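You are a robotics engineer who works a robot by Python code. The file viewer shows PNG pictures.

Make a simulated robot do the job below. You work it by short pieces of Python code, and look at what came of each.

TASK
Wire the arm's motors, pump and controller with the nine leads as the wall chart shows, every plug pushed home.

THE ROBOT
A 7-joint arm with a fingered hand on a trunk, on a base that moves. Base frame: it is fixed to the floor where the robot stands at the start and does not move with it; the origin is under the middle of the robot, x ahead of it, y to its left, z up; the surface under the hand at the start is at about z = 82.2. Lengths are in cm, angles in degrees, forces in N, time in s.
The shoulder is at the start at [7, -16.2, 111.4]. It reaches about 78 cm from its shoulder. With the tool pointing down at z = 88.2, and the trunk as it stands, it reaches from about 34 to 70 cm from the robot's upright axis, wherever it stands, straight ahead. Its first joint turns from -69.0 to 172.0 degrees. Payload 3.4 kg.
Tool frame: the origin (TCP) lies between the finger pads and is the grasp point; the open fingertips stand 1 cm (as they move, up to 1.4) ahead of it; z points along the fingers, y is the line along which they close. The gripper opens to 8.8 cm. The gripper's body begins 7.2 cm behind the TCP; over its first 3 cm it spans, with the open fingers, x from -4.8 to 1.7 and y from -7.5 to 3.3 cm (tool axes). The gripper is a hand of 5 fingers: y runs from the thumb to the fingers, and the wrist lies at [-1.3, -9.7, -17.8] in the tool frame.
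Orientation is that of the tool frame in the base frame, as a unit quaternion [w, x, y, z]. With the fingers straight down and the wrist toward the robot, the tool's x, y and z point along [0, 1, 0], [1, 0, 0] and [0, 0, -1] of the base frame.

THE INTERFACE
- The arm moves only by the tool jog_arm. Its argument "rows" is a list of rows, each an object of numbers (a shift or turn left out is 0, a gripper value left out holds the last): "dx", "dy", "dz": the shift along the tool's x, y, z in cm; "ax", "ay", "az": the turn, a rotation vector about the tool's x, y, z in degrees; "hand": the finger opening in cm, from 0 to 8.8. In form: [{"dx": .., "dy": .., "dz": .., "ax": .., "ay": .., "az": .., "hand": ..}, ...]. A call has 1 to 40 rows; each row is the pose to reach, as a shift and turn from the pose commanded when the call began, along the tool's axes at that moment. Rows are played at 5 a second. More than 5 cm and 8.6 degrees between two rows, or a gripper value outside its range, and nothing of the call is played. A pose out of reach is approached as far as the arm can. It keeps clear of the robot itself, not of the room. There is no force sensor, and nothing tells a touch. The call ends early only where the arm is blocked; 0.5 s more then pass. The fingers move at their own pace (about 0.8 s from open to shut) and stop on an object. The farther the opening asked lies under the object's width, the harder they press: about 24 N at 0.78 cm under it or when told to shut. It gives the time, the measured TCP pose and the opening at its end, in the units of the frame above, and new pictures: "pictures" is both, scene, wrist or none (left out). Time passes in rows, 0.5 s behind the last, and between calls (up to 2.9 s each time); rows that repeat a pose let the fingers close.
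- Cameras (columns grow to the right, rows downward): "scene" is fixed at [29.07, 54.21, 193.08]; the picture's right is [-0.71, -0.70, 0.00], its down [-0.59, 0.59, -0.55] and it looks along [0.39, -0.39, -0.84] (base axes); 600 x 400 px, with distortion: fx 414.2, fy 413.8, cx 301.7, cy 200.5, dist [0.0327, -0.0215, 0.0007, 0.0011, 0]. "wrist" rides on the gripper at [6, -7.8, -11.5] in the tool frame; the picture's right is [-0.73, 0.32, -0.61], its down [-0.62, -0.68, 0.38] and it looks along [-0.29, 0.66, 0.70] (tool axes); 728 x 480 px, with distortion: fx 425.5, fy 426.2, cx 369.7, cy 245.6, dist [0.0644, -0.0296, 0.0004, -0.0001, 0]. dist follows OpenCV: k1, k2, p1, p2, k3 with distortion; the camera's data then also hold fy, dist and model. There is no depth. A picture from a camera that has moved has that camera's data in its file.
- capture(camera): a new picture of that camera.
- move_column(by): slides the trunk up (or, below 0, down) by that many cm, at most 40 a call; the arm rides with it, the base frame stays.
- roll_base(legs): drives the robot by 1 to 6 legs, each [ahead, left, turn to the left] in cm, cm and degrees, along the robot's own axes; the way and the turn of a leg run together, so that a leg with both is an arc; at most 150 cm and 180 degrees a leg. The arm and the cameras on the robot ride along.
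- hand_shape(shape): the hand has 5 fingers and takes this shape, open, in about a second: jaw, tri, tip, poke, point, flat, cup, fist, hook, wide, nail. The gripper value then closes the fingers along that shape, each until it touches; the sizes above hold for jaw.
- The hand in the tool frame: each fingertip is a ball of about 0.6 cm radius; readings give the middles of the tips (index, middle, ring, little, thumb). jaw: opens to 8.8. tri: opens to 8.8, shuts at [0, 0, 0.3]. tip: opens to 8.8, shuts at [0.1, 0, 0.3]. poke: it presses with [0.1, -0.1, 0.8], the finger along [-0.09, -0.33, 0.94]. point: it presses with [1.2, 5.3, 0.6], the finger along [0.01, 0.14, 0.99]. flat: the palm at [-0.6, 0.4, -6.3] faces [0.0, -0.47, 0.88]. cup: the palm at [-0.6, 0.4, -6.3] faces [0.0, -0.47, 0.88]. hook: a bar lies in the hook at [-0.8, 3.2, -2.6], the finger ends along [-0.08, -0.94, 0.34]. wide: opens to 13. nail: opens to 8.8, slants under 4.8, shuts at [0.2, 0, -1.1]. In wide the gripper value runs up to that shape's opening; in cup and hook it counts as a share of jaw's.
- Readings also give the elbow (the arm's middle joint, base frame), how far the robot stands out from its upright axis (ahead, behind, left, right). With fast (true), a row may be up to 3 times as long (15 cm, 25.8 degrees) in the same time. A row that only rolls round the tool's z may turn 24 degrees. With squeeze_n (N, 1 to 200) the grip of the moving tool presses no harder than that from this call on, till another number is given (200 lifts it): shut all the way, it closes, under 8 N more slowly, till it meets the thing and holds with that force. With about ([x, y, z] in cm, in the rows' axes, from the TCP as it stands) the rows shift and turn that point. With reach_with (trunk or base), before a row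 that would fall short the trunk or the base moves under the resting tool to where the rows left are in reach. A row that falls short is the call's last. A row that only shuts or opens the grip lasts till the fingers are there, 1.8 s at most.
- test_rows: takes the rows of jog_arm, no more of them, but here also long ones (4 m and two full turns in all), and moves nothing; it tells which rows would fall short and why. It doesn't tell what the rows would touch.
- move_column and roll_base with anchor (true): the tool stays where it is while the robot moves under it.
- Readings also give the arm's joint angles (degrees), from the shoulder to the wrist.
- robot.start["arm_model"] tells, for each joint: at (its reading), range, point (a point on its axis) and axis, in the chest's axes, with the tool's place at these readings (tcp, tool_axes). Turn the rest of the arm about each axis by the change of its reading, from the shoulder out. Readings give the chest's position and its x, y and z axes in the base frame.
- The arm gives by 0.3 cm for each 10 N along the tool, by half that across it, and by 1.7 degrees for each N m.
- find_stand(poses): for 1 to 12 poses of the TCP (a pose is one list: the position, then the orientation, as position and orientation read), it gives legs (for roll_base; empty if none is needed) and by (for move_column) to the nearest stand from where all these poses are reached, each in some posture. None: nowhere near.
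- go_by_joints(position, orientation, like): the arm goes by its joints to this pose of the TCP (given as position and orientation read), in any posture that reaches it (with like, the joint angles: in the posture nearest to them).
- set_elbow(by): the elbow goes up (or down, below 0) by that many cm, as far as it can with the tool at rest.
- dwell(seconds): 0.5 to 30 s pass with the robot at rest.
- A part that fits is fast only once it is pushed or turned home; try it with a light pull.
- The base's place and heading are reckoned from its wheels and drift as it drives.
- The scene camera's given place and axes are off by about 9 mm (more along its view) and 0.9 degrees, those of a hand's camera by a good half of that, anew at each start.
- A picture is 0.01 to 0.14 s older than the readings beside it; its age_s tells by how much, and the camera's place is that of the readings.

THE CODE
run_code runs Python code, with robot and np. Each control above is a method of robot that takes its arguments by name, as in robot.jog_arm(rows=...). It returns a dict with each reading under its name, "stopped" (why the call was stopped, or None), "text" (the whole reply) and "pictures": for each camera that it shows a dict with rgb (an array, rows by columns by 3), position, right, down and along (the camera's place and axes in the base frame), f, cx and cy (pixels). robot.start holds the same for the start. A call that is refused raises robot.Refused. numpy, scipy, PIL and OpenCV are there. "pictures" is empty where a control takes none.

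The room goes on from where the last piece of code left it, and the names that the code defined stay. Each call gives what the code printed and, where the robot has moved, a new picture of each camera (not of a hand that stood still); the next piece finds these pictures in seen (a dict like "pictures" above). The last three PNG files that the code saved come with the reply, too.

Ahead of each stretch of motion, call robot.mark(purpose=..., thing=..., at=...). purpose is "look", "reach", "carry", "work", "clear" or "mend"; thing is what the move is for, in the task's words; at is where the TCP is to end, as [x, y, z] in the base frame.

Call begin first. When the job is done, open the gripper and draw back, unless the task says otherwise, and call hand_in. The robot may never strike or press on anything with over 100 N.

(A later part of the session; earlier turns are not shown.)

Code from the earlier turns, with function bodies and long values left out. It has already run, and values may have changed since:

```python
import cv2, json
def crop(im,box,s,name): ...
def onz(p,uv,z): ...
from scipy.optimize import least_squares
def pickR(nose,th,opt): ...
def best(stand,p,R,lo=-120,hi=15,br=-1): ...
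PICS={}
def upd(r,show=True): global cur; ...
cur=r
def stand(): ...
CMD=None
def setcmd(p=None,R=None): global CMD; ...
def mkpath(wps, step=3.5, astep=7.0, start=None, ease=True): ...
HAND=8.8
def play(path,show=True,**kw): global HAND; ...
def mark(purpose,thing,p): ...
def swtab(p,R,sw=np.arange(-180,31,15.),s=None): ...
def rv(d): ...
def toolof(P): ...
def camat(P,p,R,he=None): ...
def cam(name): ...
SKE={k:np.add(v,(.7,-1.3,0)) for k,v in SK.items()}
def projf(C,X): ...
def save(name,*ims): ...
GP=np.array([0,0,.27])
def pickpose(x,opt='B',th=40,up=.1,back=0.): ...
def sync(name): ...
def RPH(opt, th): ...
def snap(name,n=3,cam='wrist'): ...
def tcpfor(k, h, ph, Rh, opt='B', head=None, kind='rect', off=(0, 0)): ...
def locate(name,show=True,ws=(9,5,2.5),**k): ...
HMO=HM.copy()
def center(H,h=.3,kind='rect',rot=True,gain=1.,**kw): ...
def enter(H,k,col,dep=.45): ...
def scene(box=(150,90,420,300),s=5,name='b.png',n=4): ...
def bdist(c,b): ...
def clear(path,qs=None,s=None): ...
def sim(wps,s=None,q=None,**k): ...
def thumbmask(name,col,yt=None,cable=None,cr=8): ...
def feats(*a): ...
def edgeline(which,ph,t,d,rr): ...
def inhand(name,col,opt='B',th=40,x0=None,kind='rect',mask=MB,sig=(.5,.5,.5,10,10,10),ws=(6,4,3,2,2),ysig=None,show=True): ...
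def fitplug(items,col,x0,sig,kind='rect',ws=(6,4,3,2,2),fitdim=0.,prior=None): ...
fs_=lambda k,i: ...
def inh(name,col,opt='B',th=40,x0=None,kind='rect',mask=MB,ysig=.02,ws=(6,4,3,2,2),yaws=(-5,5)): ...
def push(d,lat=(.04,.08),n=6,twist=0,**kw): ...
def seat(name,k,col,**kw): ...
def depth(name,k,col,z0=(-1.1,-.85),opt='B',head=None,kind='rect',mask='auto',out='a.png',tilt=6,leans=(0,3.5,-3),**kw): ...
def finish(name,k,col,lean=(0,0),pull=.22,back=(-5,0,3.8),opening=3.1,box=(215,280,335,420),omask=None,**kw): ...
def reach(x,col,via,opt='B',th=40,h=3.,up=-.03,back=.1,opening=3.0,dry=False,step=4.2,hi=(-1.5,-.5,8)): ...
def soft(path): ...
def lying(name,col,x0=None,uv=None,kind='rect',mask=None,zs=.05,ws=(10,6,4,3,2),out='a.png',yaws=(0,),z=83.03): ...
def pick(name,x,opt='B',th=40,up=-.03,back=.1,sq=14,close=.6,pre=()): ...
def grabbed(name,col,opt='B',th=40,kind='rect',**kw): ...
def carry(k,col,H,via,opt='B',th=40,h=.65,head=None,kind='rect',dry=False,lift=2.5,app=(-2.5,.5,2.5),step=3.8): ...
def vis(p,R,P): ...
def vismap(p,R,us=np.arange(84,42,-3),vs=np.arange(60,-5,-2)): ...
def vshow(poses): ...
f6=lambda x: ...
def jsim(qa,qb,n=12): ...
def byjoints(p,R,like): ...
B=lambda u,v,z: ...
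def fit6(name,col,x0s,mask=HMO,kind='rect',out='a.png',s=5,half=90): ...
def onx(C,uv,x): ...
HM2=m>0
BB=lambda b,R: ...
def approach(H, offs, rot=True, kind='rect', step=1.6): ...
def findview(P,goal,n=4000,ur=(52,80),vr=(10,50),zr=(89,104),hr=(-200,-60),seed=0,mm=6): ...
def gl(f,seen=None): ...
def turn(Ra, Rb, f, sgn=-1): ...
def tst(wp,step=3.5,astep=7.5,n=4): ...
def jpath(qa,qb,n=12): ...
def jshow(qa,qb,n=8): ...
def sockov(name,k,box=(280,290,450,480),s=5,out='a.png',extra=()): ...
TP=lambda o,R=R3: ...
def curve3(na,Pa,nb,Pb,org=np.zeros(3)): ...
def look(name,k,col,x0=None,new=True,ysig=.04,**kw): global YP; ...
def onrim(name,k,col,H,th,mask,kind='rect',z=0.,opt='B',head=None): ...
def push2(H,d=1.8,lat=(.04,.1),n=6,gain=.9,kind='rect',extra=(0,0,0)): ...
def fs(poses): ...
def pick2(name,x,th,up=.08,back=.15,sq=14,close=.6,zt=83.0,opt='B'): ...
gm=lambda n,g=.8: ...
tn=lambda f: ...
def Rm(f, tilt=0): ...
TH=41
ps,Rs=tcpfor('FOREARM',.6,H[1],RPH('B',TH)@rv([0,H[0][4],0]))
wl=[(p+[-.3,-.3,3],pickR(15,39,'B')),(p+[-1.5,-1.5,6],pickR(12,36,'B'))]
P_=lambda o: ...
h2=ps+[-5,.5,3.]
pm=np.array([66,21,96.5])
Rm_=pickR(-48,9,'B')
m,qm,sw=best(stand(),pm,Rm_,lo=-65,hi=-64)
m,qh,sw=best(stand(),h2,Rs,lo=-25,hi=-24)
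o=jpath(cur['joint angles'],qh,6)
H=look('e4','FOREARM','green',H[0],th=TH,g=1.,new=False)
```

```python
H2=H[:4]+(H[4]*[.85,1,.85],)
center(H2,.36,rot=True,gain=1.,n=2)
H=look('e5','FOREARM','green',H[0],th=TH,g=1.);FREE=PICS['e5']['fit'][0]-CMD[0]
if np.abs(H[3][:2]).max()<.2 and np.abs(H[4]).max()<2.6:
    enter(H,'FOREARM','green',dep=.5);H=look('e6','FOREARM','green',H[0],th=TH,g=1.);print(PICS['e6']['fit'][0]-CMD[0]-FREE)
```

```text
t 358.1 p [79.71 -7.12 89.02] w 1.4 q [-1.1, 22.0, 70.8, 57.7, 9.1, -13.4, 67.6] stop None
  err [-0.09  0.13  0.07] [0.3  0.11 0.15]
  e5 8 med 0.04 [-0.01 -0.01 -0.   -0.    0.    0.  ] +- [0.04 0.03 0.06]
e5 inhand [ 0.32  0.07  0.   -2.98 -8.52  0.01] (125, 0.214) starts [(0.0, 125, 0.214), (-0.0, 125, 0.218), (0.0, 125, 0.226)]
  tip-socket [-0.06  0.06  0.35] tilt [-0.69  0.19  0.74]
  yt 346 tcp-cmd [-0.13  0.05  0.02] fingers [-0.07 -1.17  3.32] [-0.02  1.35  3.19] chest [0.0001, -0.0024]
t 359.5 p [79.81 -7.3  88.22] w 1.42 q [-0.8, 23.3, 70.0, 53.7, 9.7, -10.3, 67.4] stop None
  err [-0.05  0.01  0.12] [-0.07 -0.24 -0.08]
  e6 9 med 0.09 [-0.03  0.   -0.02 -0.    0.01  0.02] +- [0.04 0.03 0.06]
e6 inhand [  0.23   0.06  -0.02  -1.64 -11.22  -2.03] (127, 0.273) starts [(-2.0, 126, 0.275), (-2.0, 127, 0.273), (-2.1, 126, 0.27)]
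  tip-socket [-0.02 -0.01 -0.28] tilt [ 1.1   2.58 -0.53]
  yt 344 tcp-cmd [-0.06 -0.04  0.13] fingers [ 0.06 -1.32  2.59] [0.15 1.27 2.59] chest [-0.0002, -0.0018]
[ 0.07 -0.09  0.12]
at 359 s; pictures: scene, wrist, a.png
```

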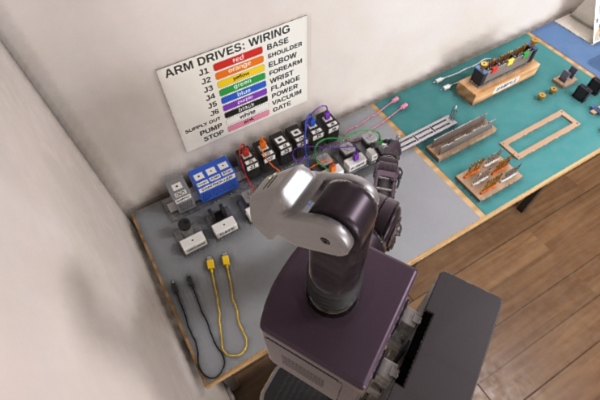

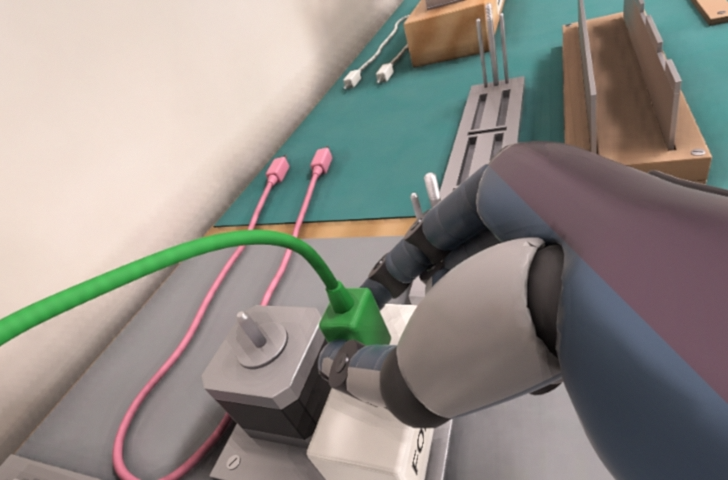

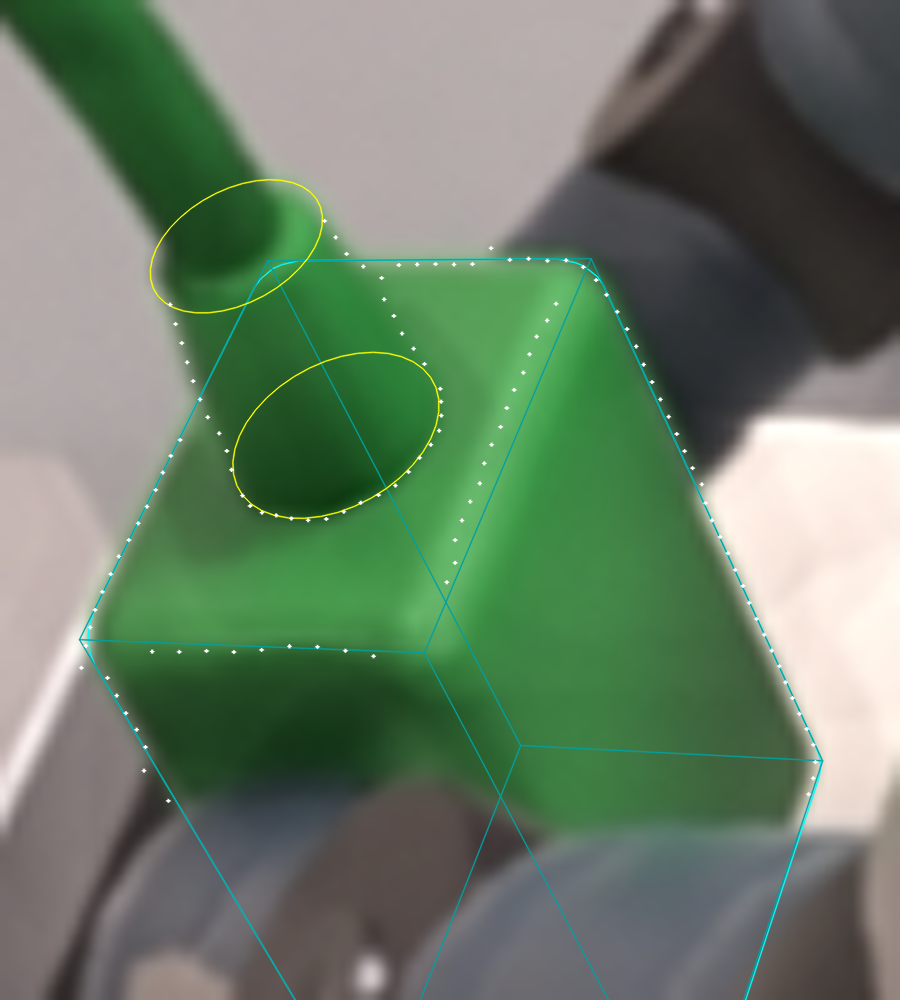

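```python
def steepen(a,d,n=3):
    p,R=CMD;g=p+R@GP
    return play([(g+np.array(d,float)*t-(rv([0,a*t,0])@R)@GP,rv([0,a*t,0])@R,HAND) for t in np.arange(1,n+1)/n])
mark('work','green lead plug into FOREARM',CMD[0]-[0,0,.9])
steepen(10,(-.12,0,-.25));x0=H[0].copy();x0[4]+=11
H=look('e7','FOREARM','green',x0,th=TH,g=1.);print(PICS['e7']['fit'][0]-CMD[0]-FREE)
if H[3][2]<-.25 and np.abs(H[4]).max()<5:
    push2(H,1.45,lat=(.04,.08));seat('e8','FOREARM','green',z0=(-1.1,-.85,-.6),g=1.)
```

```text
t 360.5 p [79.78 -7.27 88.  ] w 1.31 q [3.3, 22.9, 73.9, 57.9, -1.0, -22.2, 64.5] stop None
  err [0.01 0.04 0.11] [-0.27 -0.31  0.1 ]
  e7 11 med 0.07 [-0.04 -0.02 -0.01  0.01  0.   -0.01] +- [0.03 0.03 0.07]
e7 inhand [ 0.17  0.03 -0.06 -1.69 -1.08 -3.14] (125, 0.217) starts [(-3.1, 125, 0.221), (-3.1, 125, 0.217), (-3.1, 125, 0.227)]
  tip-socket [-0.07  0.06 -0.5 ] tilt [ 1.64  2.29 -0.37]
  yt 342 tcp-cmd [-0.   -0.02  0.12] fingers [-0.05 -1.15  2.23] [0.12 1.23 2.3 ] chest [0.0002, -0.002]
[ 0.13 -0.07  0.1 ]
t 362.1 p [79.71 -7.34 87.16] w 1.17 q [3.2, 23.6, 73.7, 52.5, 0.1, -14.8, 64.6] stop None
  err [-0.01 -0.21  0.73] [-0.3  -0.67 -0.22]
  e8 12 med 0.07 [-0.03 -0.03 -0.   -0.    0.   -0.  ] +- [0.04 0.03 0.06]
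  load [ 0.08 -0.3   0.71] fingers [-0.13 -1.19  1.43] [0.1  1.12 1.52] chest [-0.0011, 0.0001]
e8 FOREARM seated [-0.01 -0.   -1.17  3.    1.19 -1.17] (125, 0.213) [(-1.16, 125, 0.218), (-1.17, 125, 0.213), (-1.15, 124, 0.214), (-1.16, 125, 0.22), (-1.17, 125, 0.22), (-1.15, 124, 0.214), (-0.65, 69, 0.369), (-0.75, 65, 0.313), (-1.15, 124, 0.223)]
at 362 s; pictures: scene, wrist, a.png
```

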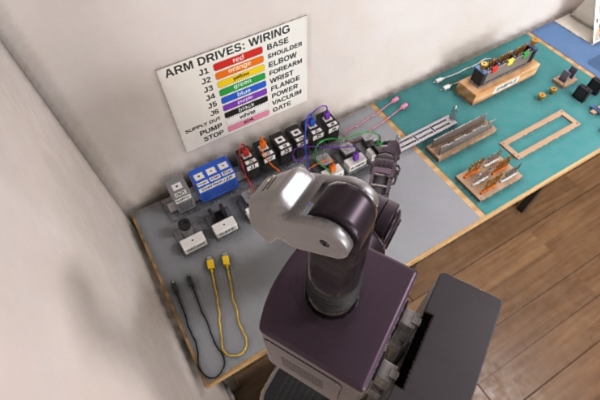

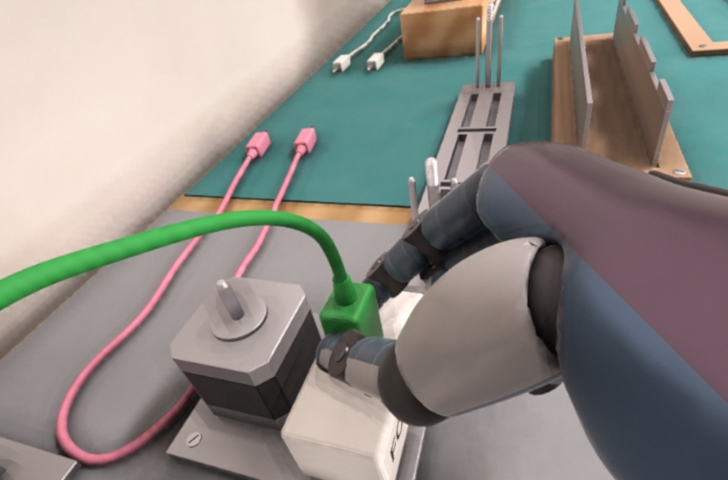

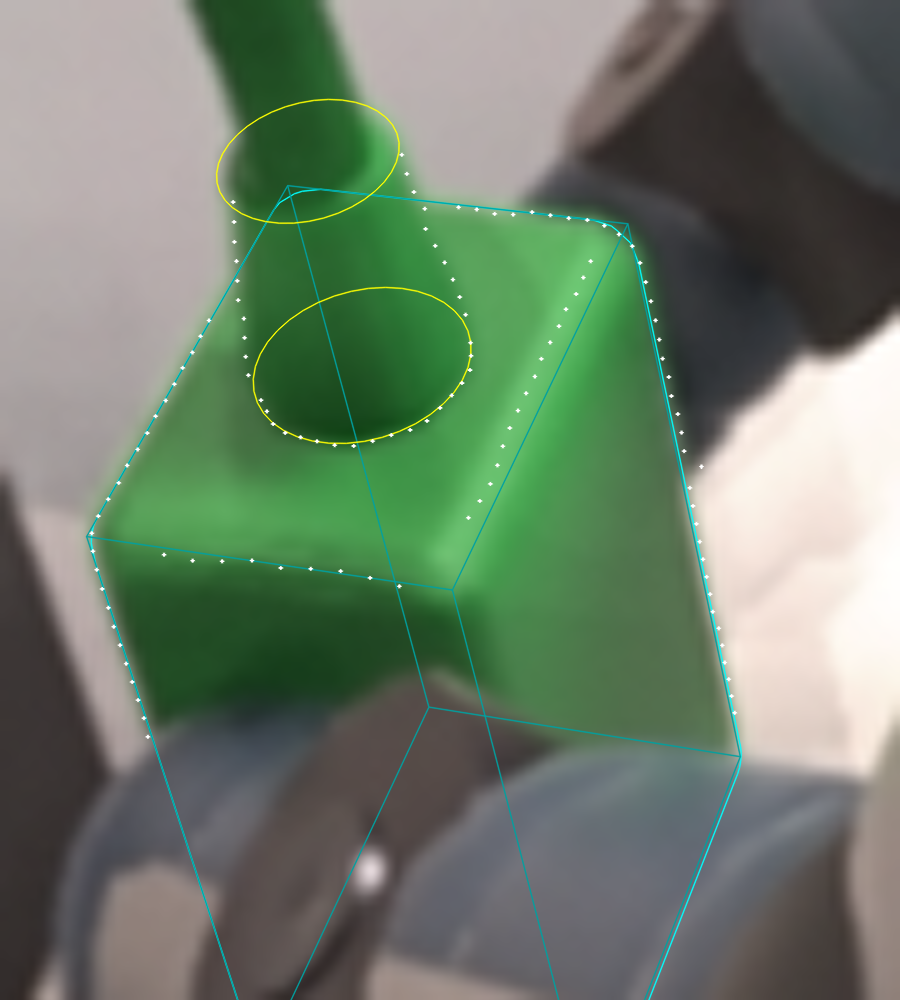

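```python
finish('e8','FOREARM','green',lean=(0,.1),pull=.35,g=1.,back=(-5,.7,4.2))
im=scene((270,105,430,225),8,'b.png',n=6)
```

```text
t 363.1 p [79.71 -7.32 87.43] w 1.12 q [2.8, 22.5, 73.9, 56.2, 0.1, -18.1, 64.5] stop None
  err [-0.09  0.01 -0.21] [ 0.31 -0.1  -0.3 ]
  pull [ 0.04 -0.05 -0.23]
t 365.4 p [74.58 -6.74 91.98] w 3.15 q [-7.4, 14.8, 73.5, 80.0, 5.2, -31.5, 67.7] stop None
  err [-0.23 -0.11  0.14] [ 0.11 -0.11 -0.14]
  e8z 10 med 0.03 [ 0.03  0.3  -0.1   0.05  0.02  0.08] +- [0.05 0.03 0.06]
  load [0.   0.08 0.1 ] fingers [-5.21 -1.36  6.11] [-4.98  3.06  6.01] chest [0.0003, -0.0025]
e8z FOREARM seated [ 0.02  0.02 -1.15 -5.28 -0.03 -1.07] (115, 0.672) [(-1.15, 115, 0.672), (-1.13, 60, 0.533), (-1.05, 86, 0.437), (-1.14, 59, 0.53)]
at 365 s; pictures: scene, wrist, a.png, b.png
```

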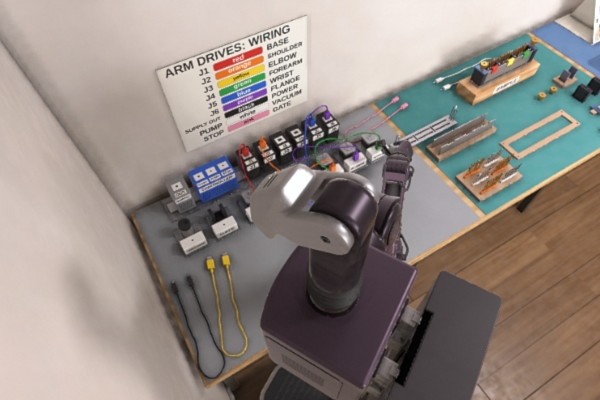

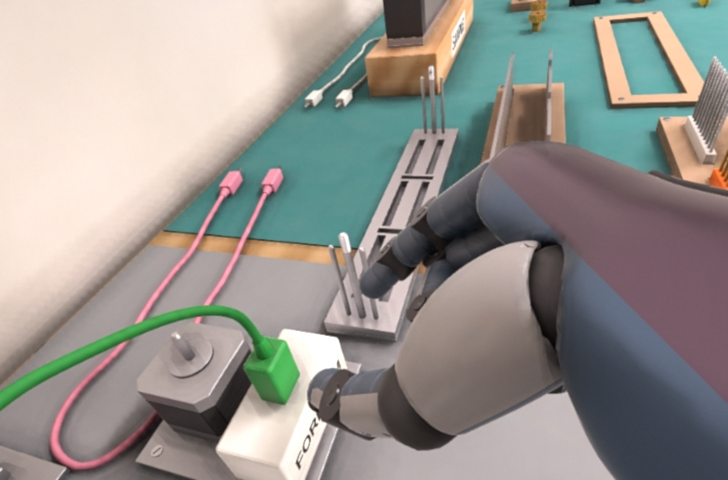

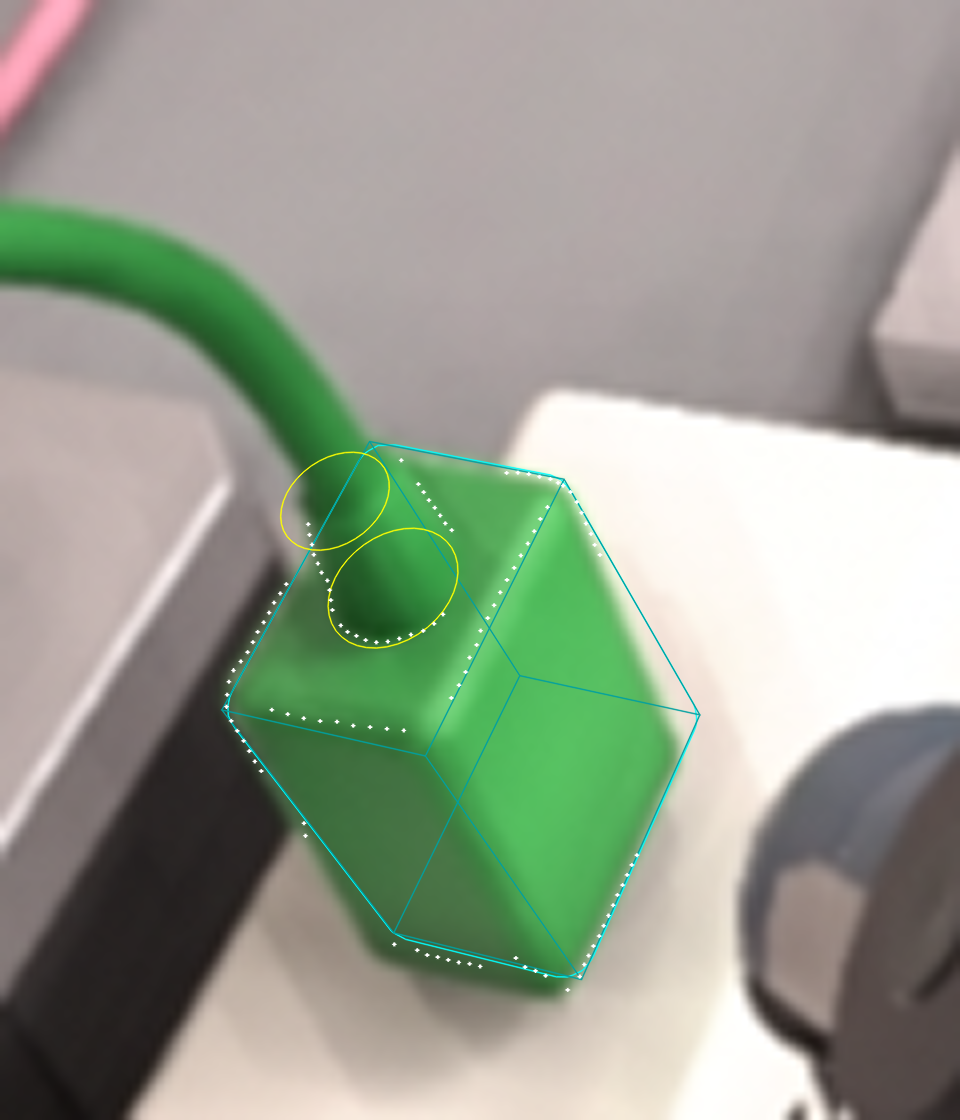

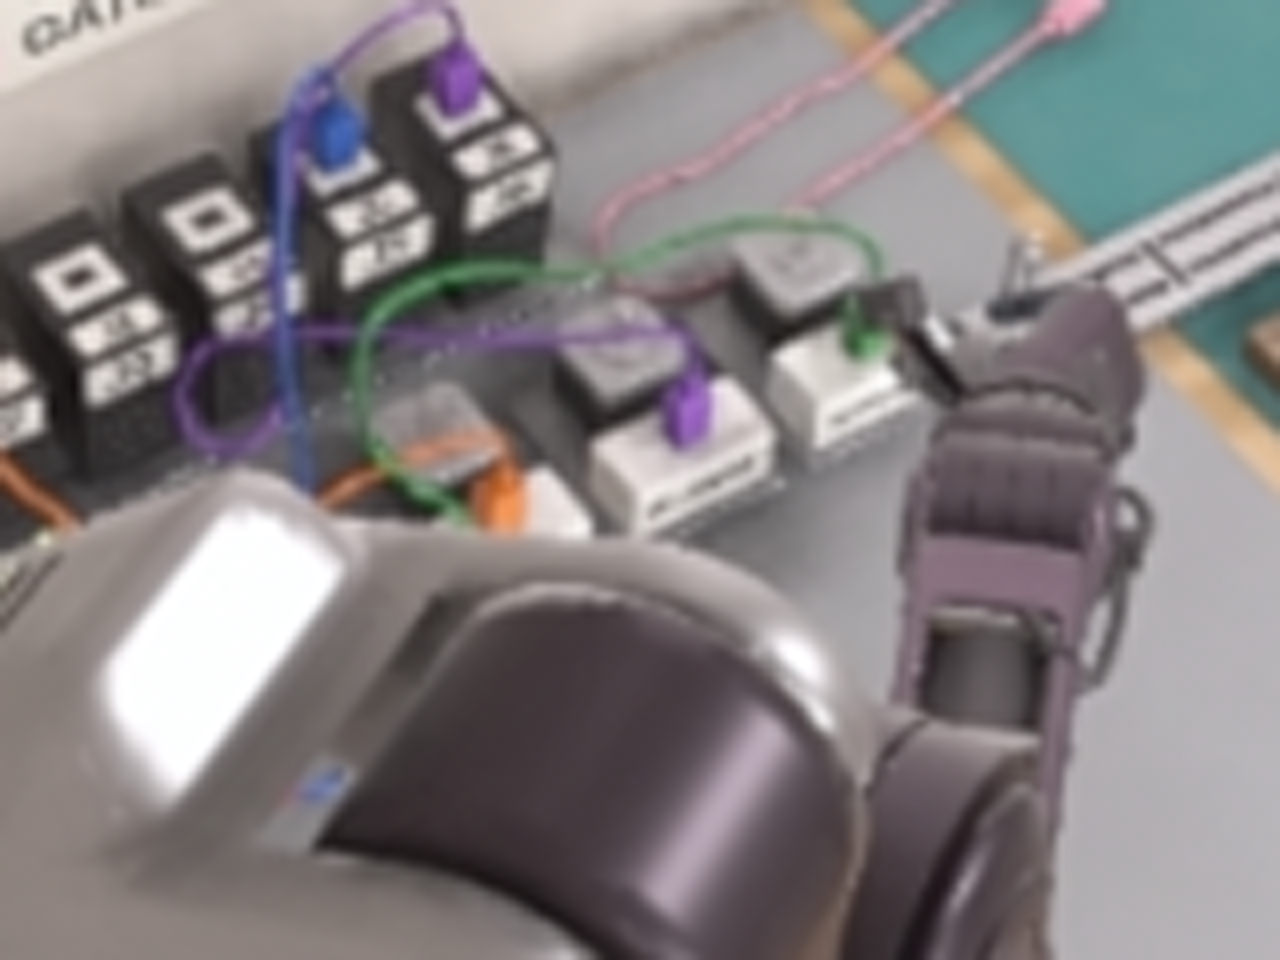

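```python
PICS['e8z'].pop('fit',None)
depth('e8z','FOREARM','green',z0=(-1.1,-.9),mask=HMO,box=(215,300,335,430),s=8,leans=(0,3),g=1.)
x6=fit6('e8z','green',[np.r_[SKE['FOREARM']+[0,0,1.4],0,89,0]],out=None);print(x6[:3]-SKE['FOREARM'])
sockov('e8z','FOREARM',box=(200,300,400,480),s=5,out='c.png')
```

```text
e8z FOREARM seated [ 0.   -0.01 -1.01 -0.56 -0.8   0.07] (164, 0.281) [(-1.01, 164, 0.284), (-1.01, 164, 0.282), (-1.01, 164, 0.281), (-1.01, 164, 0.284)]
[80.06 -7.46 86.96 -0.65 90.1   0.84] (138, 0.205) [0.02 0.02 0.03 7.07 0.25 7.07]
[ 0.08 -0.08  1.3 ]
at 365 s; pictures: a.png, c.png
```

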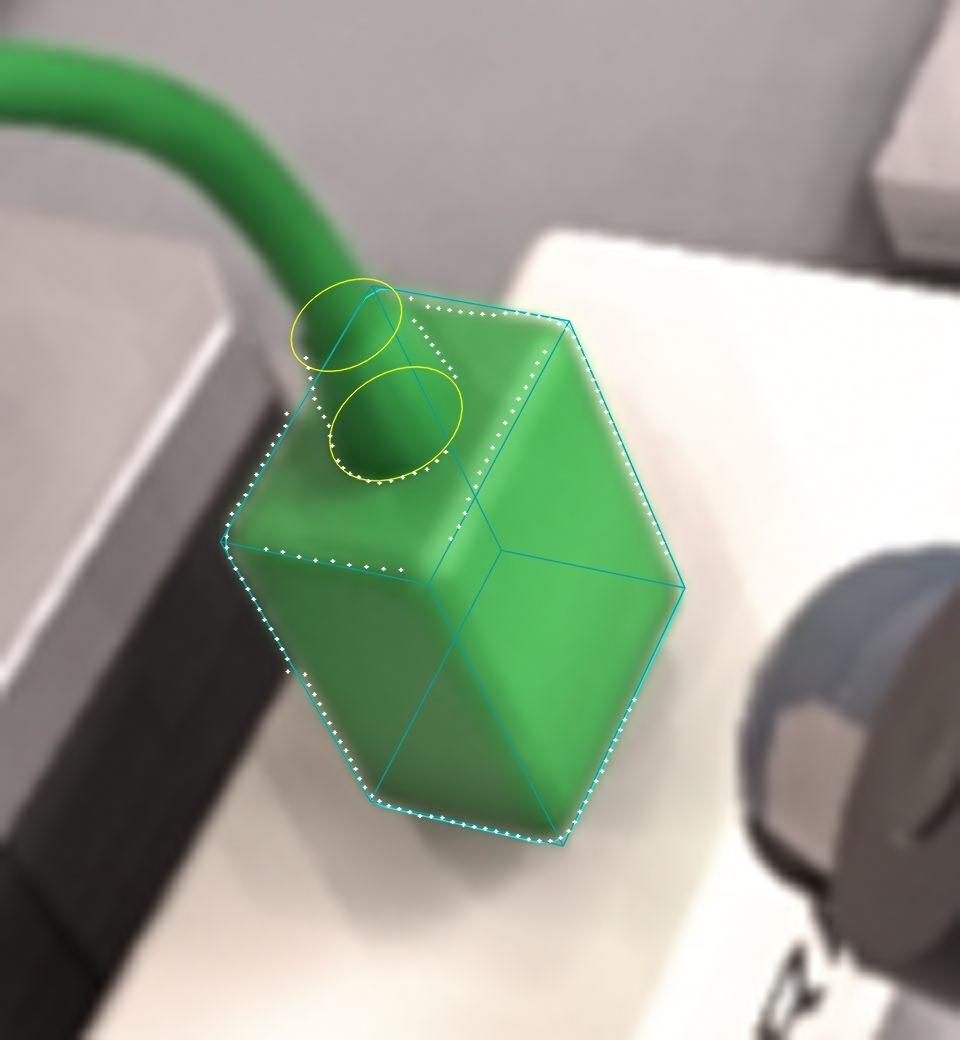

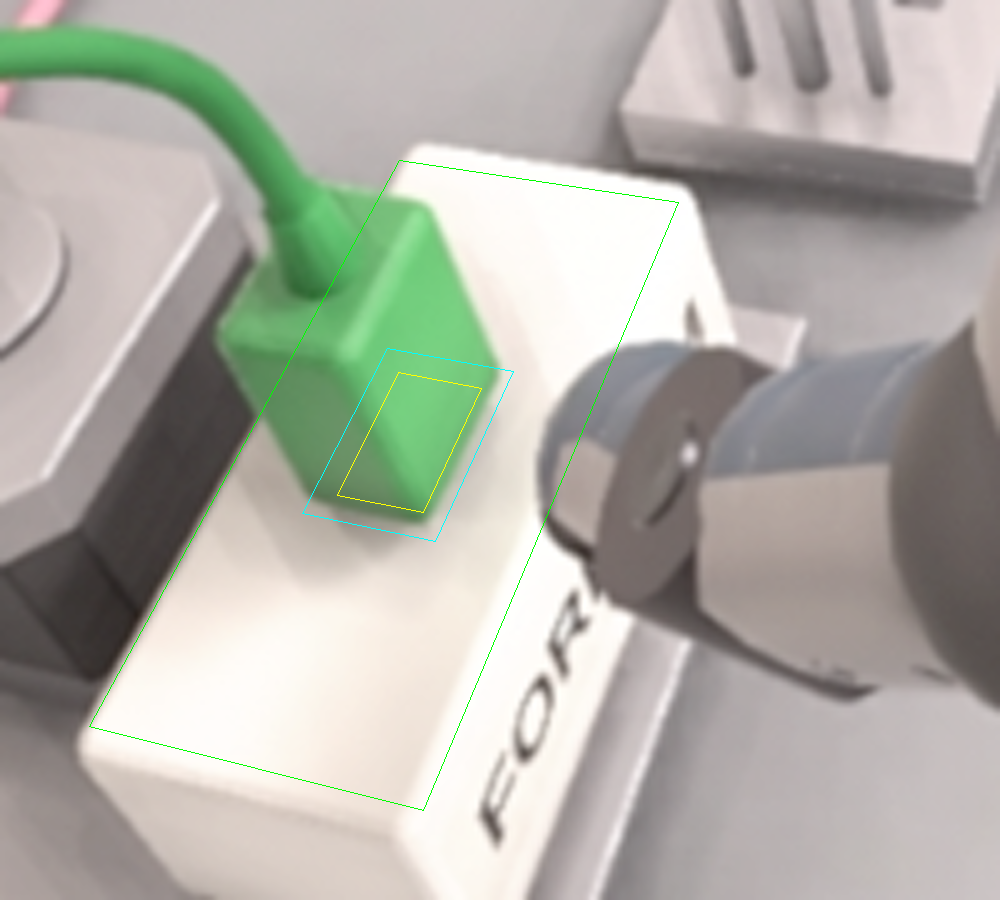

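```python
def relloc(new,ref,regions,show=True):
    # carry the camera fix of picture ref over to picture new by tracked corners; regions: (x0,y0,x1,y1,z)
    Ca=cam(ref);ga=cv2.cvtColor(PICS[ref]['rgb'],cv2.COLOR_RGB2GRAY);gb=cv2.cvtColor(PICS[new]['rgb'],cv2.COLOR_RGB2GRAY)
    p0,R0n=toolof(PICS[new]);X=[];U=[]
    for x0,y0,x1,y1,z in regions:
        m=np.zeros_like(ga);m[y0:y1,x0:x1]=255;c=cv2.goodFeaturesToTrack(ga,14,.03,6,mask=m)
        if c is None: continue
        c=c[:,0];P=np.array([onz(Ca,a,z) for a in c]);g=projf(camat(PICS[new],p0,R0n),P).astype(np.float32)
        f=lambda g_:(g_.astype(np.float32)-cv2.GaussianBlur(g_.astype(np.float32),(0,0),8)+128).clip(0,255).astype(np.uint8)
        u,st,er=cv2.calcOpticalFlowPyrLK(f(ga),f(gb),c,g.copy(),winSize=(13,13),maxLevel=0,flags=cv2.OPTFLOW_USE_INITIAL_FLOW);ok=st[:,0]>0
        X+=list(P[ok]);U+=list(u[ok])
    X=np.array(X);U=np.array(U);F=lambda x:(p0+x[:3],rv(x[3:])@R0n)
    r=least_squares(lambda x:np.r_[(projf(camat(PICS[new],*F(x)),X)-U).ravel()/.3,x[:3]/.12,x[3:]/.15],np.zeros(6),loss='soft_l1')
    e=np.linalg.norm(projf(camat(PICS[new],*F(r.x)),X)-U,axis=1);PICS[new]['fit']=F(r.x);print(new,len(X),'med',np.median(e).round(2),r.x)
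relloc('e8z','e3',[(220,425,320,479,85.3),(295,395,345,470,84.3),(148,360,200,420,87.5),(150,425,200,465,82.6),(225,150,300,195,83),(310,70,372,100,83),(60,400,130,465,82.5)])
depth('e8z','FOREARM','green',z0=(-1.1,-.9),mask=HMO,box=(215,300,335,430),s=8,leans=(0,3),g=1.,out=None)
x6=fit6('e8z','green',[np.r_[SKE['FOREARM']+[0,0,1.4],0,89,0]],out=None);print(x6[:3]-SKE['FOREARM'])
```

```text
e8z 66 med 0.43 [-0.07  0.01  0.02  0.12  0.03  0.06]
e8z FOREARM seated [-0.01 -0.01 -1.09 -0.06 -0.77  0.13] (164, 0.214) [(-1.09, 164, 0.214), (-1.1, 163, 0.225), (-1.09, 164, 0.217), (-1.1, 163, 0.223)]
[79.98 -7.43 86.99 -0.7  90.03  0.7 ] (138, 0.195) [0.02 0.02 0.03 7.08 0.25 7.08]
[ 0.01 -0.05  1.33]
at 365 s; pictures: none, as the robot has not moved
```

```python
sync('e8z')
c=[((62,8,94),-90,0),((61,8,93),-60,15),((60,9,92),-30,25),((64,16,95),-130,-15)]
vshow([(np.array(a,float),pickR(h,t,'B')) for a,h,t in c])
for a,h,t in c:
    m,q,sw=best(stand(),np.array(a,float),pickR(h,t,'B'),lo=-95,hi=10);print(a,m,q.round(),sw,P_(jpath(cur['joint angles'],q,4)))
```

```text
v 60..-4
84 ..................###########....  ................#########........  ......############...............  ................#################
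81 ..................###########....  ................#########........  .......############..............  ................################.
78 .................############....  ................##########.......  ........############.............  ................##############...
75 .................############....  .................##########......  ..........############...........  .................###########.....
72 ................############.....  .................##########......  ...........#############.....#...  .................##########......
69 .................##########......  .................##########......  .............###########.....#...  .................#######.........
66 ...................#########.....  ..................##########...#.  ..............###############....  .................######..........
63 ....................########.....  ..................#############..  ...............##############....  ...................####..........
60 .....................########....  ..................###########....  .................############....  ........................#........
57 .......................###.......  .....................#######.....  ..................###########....  .................................
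54 .................................  ..........................#......  ....................#######......  .................................
51 .................................  .................................  .....................#...........  .................................
48 .................................  .................................  .................................  .................................
45 .................................  .................................  .................................  .................................
(62, 8, 94) 21.053631450183346 [-45.  14.  61. 113.  56. -60. -18.] -60.0 [(74.6, -6.6, 92.1), (72.3, -4.7, 92.9), (69.8, -1.4, 93.4), (66.4, 3.0, 93.6), (62.0, 8.1, 93.9)]
(61, 8, 93) 21.11278295370407 [-45.  12.  62. 111.  65. -60. -60.] -60.0 [(74.6, -6.6, 92.1), (71.8, -4.2, 91.8), (68.5, -0.7, 91.7), (64.9, 3.4, 92.0), (61.0, 8.1, 92.9)]
(60, 9, 92) 17.531332948004476 [ -47.   13.   61.  104.   84.  -63. -102.] -65.0 [(74.6, -6.6, 92.1), (71.2, -3.6, 90.3), (67.2, 0.1, 89.6), (63.4, 4.2, 90.1), (60.0, 9.0, 91.9)]
(64, 16, 95) 13.761435250624544 [-51.  18.  40. 130.  17. -59.  64.] -70.0 [(74.6, -6.6, 92.1), (74.4, -3.7, 95.6), (73.3, 1.8, 96.8), (70.1, 8.8, 96.1), (64.0, 16.1, 94.9)]
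at 365 s; pictures: none, as the robot has not moved
```

```python
pv=np.array([61.,8,93]);Rv=pickR(-60,15,'B');m,q,sw=best(stand(),pv,Rv,lo=-65,hi=-55)
mark('reach','other green lead plug',np.array([64.5,13.2,83.3]));byjoints(pv,Rv,q);snap('f1');locate('f1')
save('a.png',cv2.resize(gm('f1'),None,fx=1.8,fy=1.8,interpolation=cv2.INTER_CUBIC))
```

```text
t 368.7 p [60.99  7.94 93.03] w 3.13 q [-45.4, 12.4, 61.7, 110.8, 65.6, -59.3, -58.9] stop None
  err [-0.01 -0.06  0.03] 0.3489658322868314
  f1 81 med 0.15 [-0.03  0.03 -0.03 -0.01 -0.04  0.08] +- [0.05 0.04 0.04]
at 369 s; pictures: scene, wrist, a.png
```

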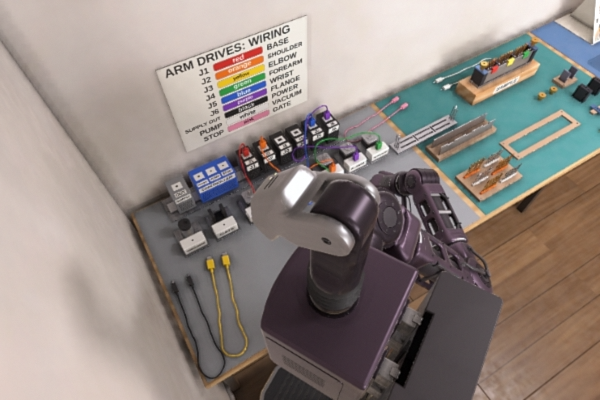

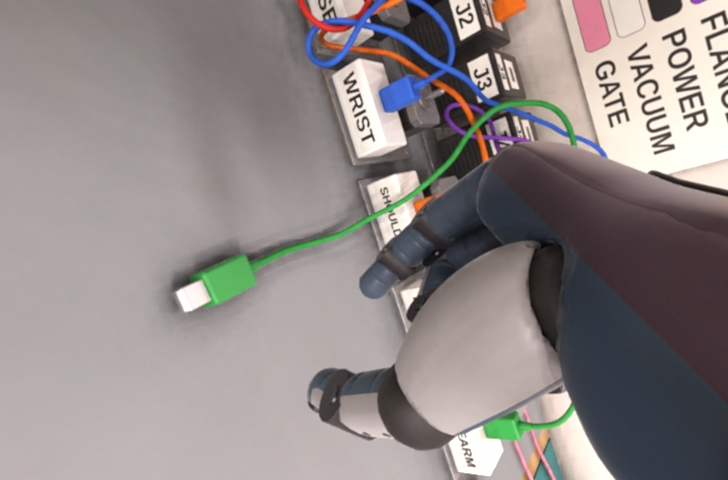

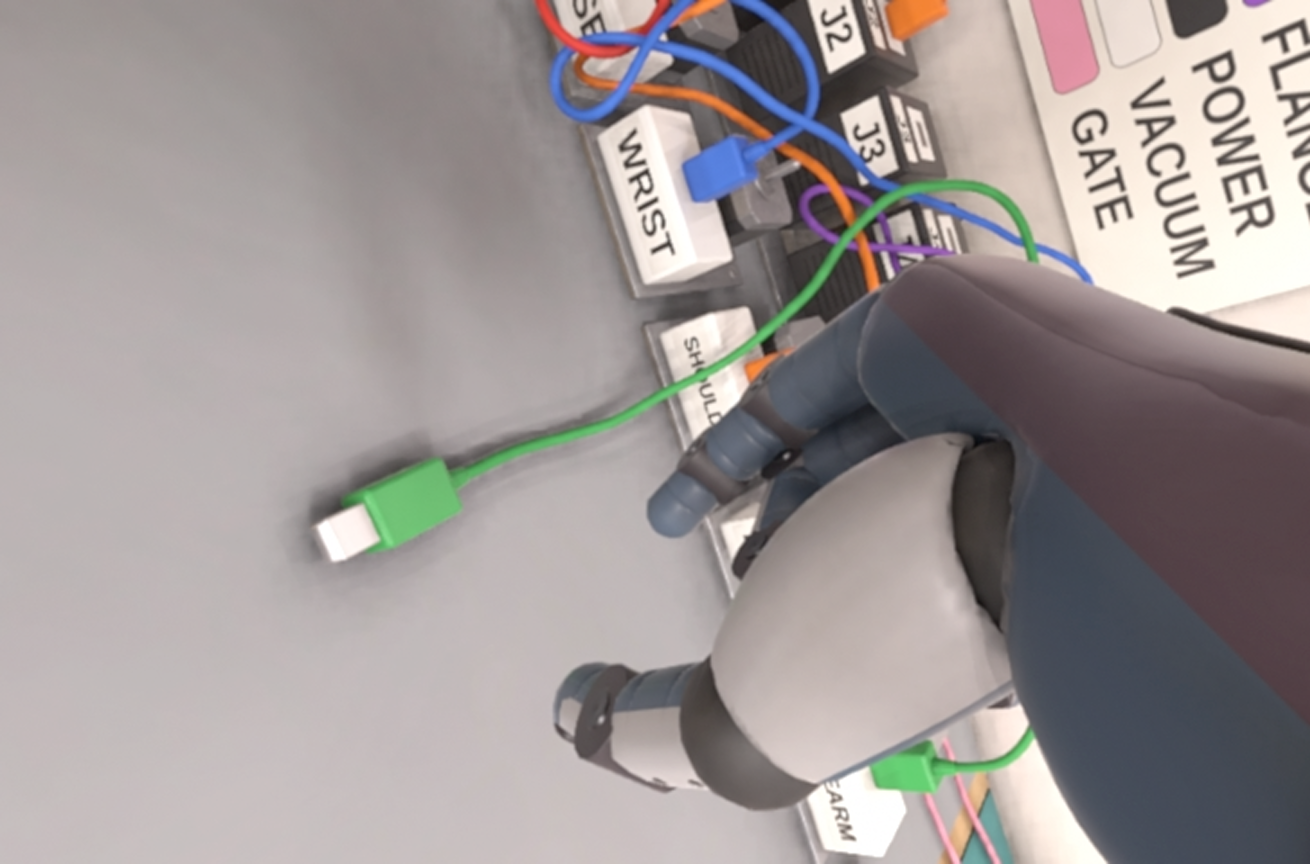

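```python
x=lying('f1','green',-178,uv=(224,279),mask=HMO,yaws=(0,-8,8),zs=.3);xg=x.copy()
s0=stand()
for cz in(133,138,142,145):
    s=(s0[0],s0[1],s0[2],cz);row=[]
    for dh in(0,12,24):
        for th in(20,30,40):
            p,R=pickpose(np.r_[x[:3],x[3]+dh],'B',th,0,.1);m,q,sw=best(s,p,R,lo=-130,hi=30);row.append(round(float(m)))
        row.append('|')
    ph=GP+RPH('B',41)@np.array([.15,0,-.05]);pj,Rj=tcpfor('J4',.6,ph,RPH('B',41));print(cz,row,'J4',round(float(best(s,pj,Rj,hi=30)[0])))
```

```text
f1 green [  63.49   10.7    82.8  -174.54] (121, 0.267) [0.03 0.   0.05 0.21] [(-175, (121, 0.267)), (-175, (120, 0.271)), (-175, (121, 0.269))]
133 [11, 6, 1, '|', 14, 14, 9, '|', 15, 13, 15, '|'] J4 37
138 [18, 12, 5, '|', 18, 19, 14, '|', 19, 18, 19, '|'] J4 42
142 [23, 16, 10, '|', 22, 24, 17, '|', 24, 23, 24, '|'] J4 31
145 [28, 20, -99, '|', 26, 28, -99, '|', 28, 26, 28, '|'] J4 -99
at 369 s; pictures: a.png
```

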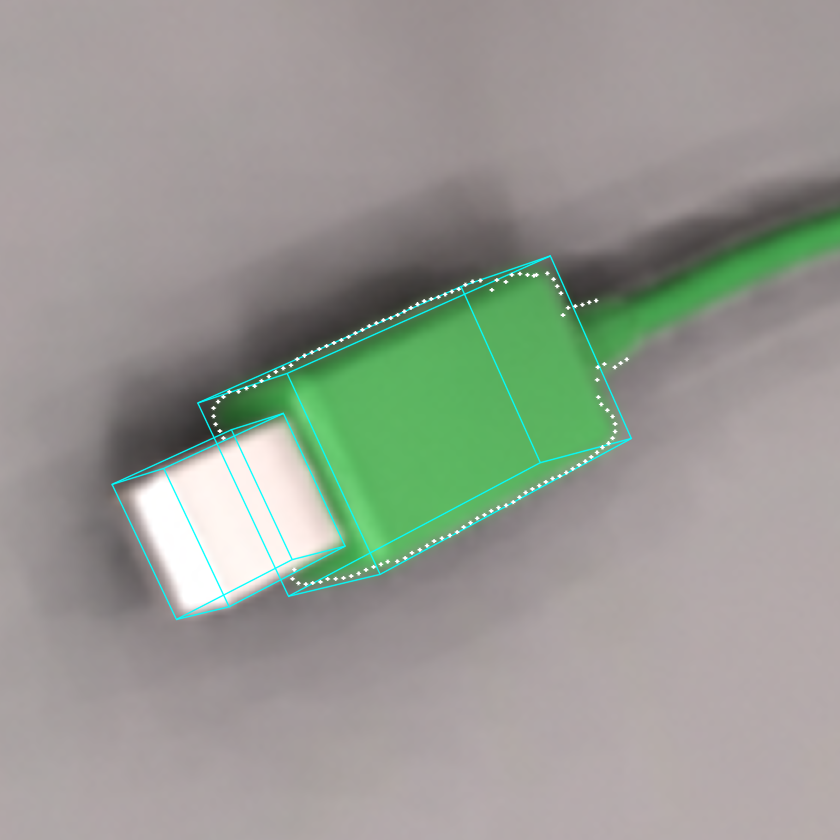

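```python
s139=(s0[0],s0[1],s0[2],139.2)
for dh,th in((10,38),):
    pg,Rg=pickpose(np.r_[63.35,10.7,83.03,x[3]+dh],'B',th,0,.1);swtab(pg,Rg,sw=np.arange(-135,31,15.),s=s139);print();swtab(pg+[0,0,3],Rg,sw=np.arange(-135,31,15.),s=s139)
swtab(pj,Rj,sw=np.arange(-90,31,15.),s=s139)
```

```text
-135.0 ez 116 [ 30.  54. -96.  59.  62. -75. 115.] 6 [-118.   75.  -65.] 6
-120.0 ez 114 [ 19.  54. -73.  59.  50. -81. 111.] -0 [-130.   81.  -69.] -0
-105.0 ez 112 [  9.  51. -52.  59.  38. -87. 105.] -6 [-142.   87.  -75.] -6
-90.0 ez 110 [  2.  46. -33.  59.  26. -91.  98.] -10 [-154.   91.  -82.] -10
-75.0 ez 109 [ -2.  39. -17.  59.  12. -94.  91.] -13 [-168.   94.  -89.] -13
-60.0 ez 107 [ -3.  33.  -3.  59.  -1. -95.  83.] -14 [179.  95. -97.] -15
-45.0 ez 105 [ -3.  26.  10.  59. -14. -94.  75.] -13 [ 166.   94. -105.] -13
-30.0 ez 104 [ -1.  19.  23.  59. -27. -91.  67.] -10 [ 153.   91. -113.] -10
-15.0 ez 104 [  3.  13.  35.  59. -40. -86.  61.] -5 [ 140.   86. -119.] -5
0.0 ez 103 [  8.   8.  48.  59. -52. -81.  55.] 0 [ 128.   81. -125.] 0
15.0 ez 104 [ 13.   4.  61.  59. -63. -74.  51.] 7 [ 117.   74. -129.] 7
30.0 ez 104 [ 19.   2.  74.  59. -75. -66.  48.] 15 [ 105.   66. -132.] 15

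-135.0 ez 118 [ 34.  60. -98.  70.  62. -78. 119.] 3 [-118.   78.  -61.] 3
-120.0 ez 116 [ 18.  60. -71.  70.  51. -86. 114.] -5 [-129.   86.  -66.] -5
-105.0 ez 114 [  6.  56. -48.  70.  39. -92. 107.] -11 [-141.   92.  -73.] -11
-90.0 ez 112 [ -2.  50. -29.  70.  27. -97.  99.] -16 [-153.   97.  -81.] -16
-75.0 ez 110 [  -6.   42.  -13.   70.   14. -100.   91.] -19 [-166.  100.  -89.] -19
-60.0 ez 107 [  -7.   34.    0.   70.    0. -101.   81.] -20 [-180.  101.  -99.] -20
-45.0 ez 106 [  -6.   27.   13.   70.  -14. -100.   72.] -19 [ 166.  100. -108.] -19
-30.0 ez 104 [ -4.  19.  24.  70. -27. -97.  63.] -16 [ 153.   97. -117.] -16
-15.0 ez 103 [  0.  12.  36.  70. -39. -92.  56.] -11 [ 141.   92. -124.] -11
0.0 ez 103 [  6.   6.  48.  70. -51. -86.  49.] -5 [ 129.   86. -131.] -5
15.0 ez 103 [ 12.   2.  60.  70. -62. -78.  44.] 3 [ 118.   78. -136.] 3
30.0 ez 104 [ 19.  -1.  73.  70. -73. -69.  40.] 12 [ 107.   69. -140.] 12
-90.0 ez 115 [ 28.  49. -51.  47.  -2. -53. 173.] -1 [178.  53.  -7.] -14
-75.0 ez 113 [ 22.  45. -33.  47. -11. -52. 165.] 7 [169.  52. -15.] -5
-60.0 ez 111 [ 19.  40. -17.  47. -20. -51. 157.] 15 [160.  51. -23.] 4
-45.0 ez 110 [ 18.  35.  -2.  47. -28. -48. 150.] 22 [152.  48. -30.] 12
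-30.0 ez 109 [ 18.  29.  11.  47. -36. -45. 142.] 30 [144.  45. -38.] 20
-15.0 ez 108 [ 20.  24.  24.  47. -44. -40. 135.] 37 [136.  40. -45.] 28
0.0 ez 108 [ 23.  19.  37.  47. -52. -36. 127.] 42 [128.  36. -53.] 36
15.0 ez 108 [ 27.  15.  50.  47. -60. -30. 121.] 38 [120.  30. -59.] 38
30.0 ez 109 [ 32.  12.  63.  47. -68. -24. 115.] 35 [112.  24. -65.] 35
at 369 s; pictures: none, as the robot has not moved
```

```python
xg=np.r_[63.35,10.7,83.03,x[3]+6];pg,Rg=pickpose(xg,'B',37,0,.1)
mark('reach','other green lead plug',pg)
r=upd(robot.move_column(by=8),True);setcmd();print(stand())
m,qh,sw=best(stand(),pg+[0,0,3.2],Rg,lo=30,hi=41);print(m,qh.round(),sw);jshow(cur['joint angles'],qh,8)
swtab(pg,Rg,sw=np.arange(0,61,15.))
```

```text
t 370.3 p [ 61.06   8.05 100.97] w 3.13 q [-45.5, 12.4, 61.5, 110.9, 65.5, -59.2, -58.7] stop None
(np.float64(26.379451501006233), np.float64(44.56656076596062), 28.200000000000003, np.float64(141.19))
16.365191615628433 [ 25.   1.  82.  62. -81. -65.  46.] 40.0
[ 60.8   8.1 101.2] z [ 0.13 -0.22 -0.97] y [ 0.87  0.5  -0.  ]
[61.1  3.5 98.3] z [-0.01 -0.29 -0.96] y [ 0.98  0.2  -0.07]
[60.4  0.4 95.4] z [-0.16 -0.29 -0.94] y [ 0.98 -0.12 -0.12]
[59.4 -1.  92.5] z [-0.28 -0.25 -0.93] y [ 0.89 -0.42 -0.16]
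[58.4 -0.7 89.7] z [-0.39 -0.18 -0.9 ] y [ 0.73 -0.65 -0.19]
[58.   1.  87.5] z [-0.47 -0.11 -0.88] y [ 0.55 -0.82 -0.19]
[58.6  3.8 86.1] z [-0.53 -0.07 -0.85] y [ 0.38 -0.91 -0.16]
[60.4  7.2 85.7] z [-0.57 -0.07 -0.82] y [ 0.26 -0.96 -0.1 ]
[63.7 10.9 86.4] z [-0.59 -0.12 -0.8 ] y [ 0.2  -0.98 -0.  ]
clear: {}
0.0 ez 112 [ 10.  12.  48.  49. -51. -79.  63.] 2 [ 129.   79. -117.] 2
15.0 ez 112 [ 15.   8.  61.  49. -64. -73.  59.] 8 [ 116.   73. -121.] 8
30.0 ez 113 [ 20.   6.  74.  49. -77. -67.  57.] 14 [ 103.   67. -123.] 14
45.0 ez 114 [ 26.   5.  88.  49. -90. -60.  56.] 21 [  90.   60. -124.] 21
60.0 ez 115 [  32.    6.  101.   49. -104.  -53.   57.] 28 [  76.   53. -123.] 28
at 370 s; pictures: scene, wrist
```

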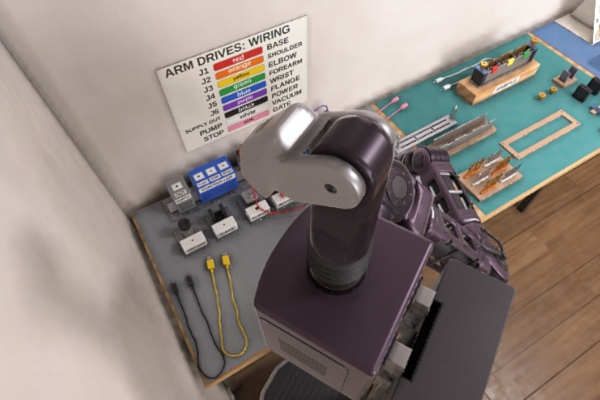

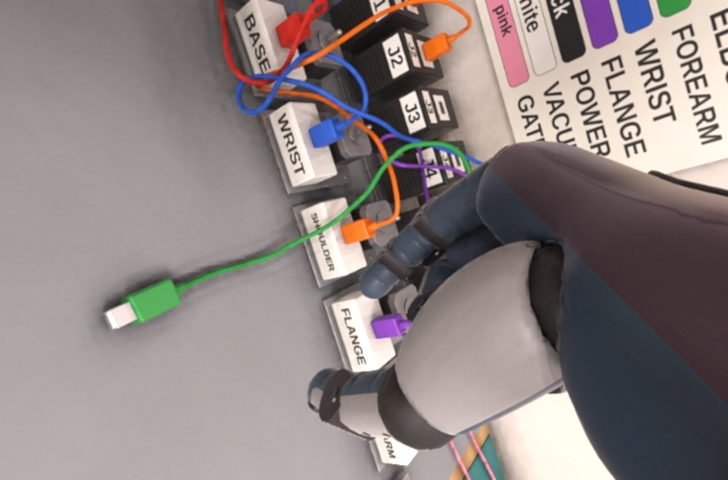

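```python
ph_=pg+[0,0,3.5];m,qh,sw=best(stand(),ph_,Rg,lo=40,hi=46)
byjoints(ph_,Rg,qh);snap('f2');locate('f2');x=lying('f2','green',np.r_[63.4,10.7,83.03,-174.5],mask=HM2,yaws=(0,-5,5),zs=.3)
```

```text
t 374.1 p [63.56 10.84 86.71] w 3.13 q [25.4, 0.0, 84.2, 64.2, -82.1, -63.6, 44.3] stop None
  err [-0.04  0.08 -0.04] 0.2663097516681805
f2 green [  63.29   10.7    82.86 -174.56] (154, 0.505) [0.02 0.02 0.02 0.22] [(-175, (154, 0.505)), (-175, (154, 0.508)), (-175, (154, 0.513))]
at 374 s; pictures: scene, wrist, a.png
```

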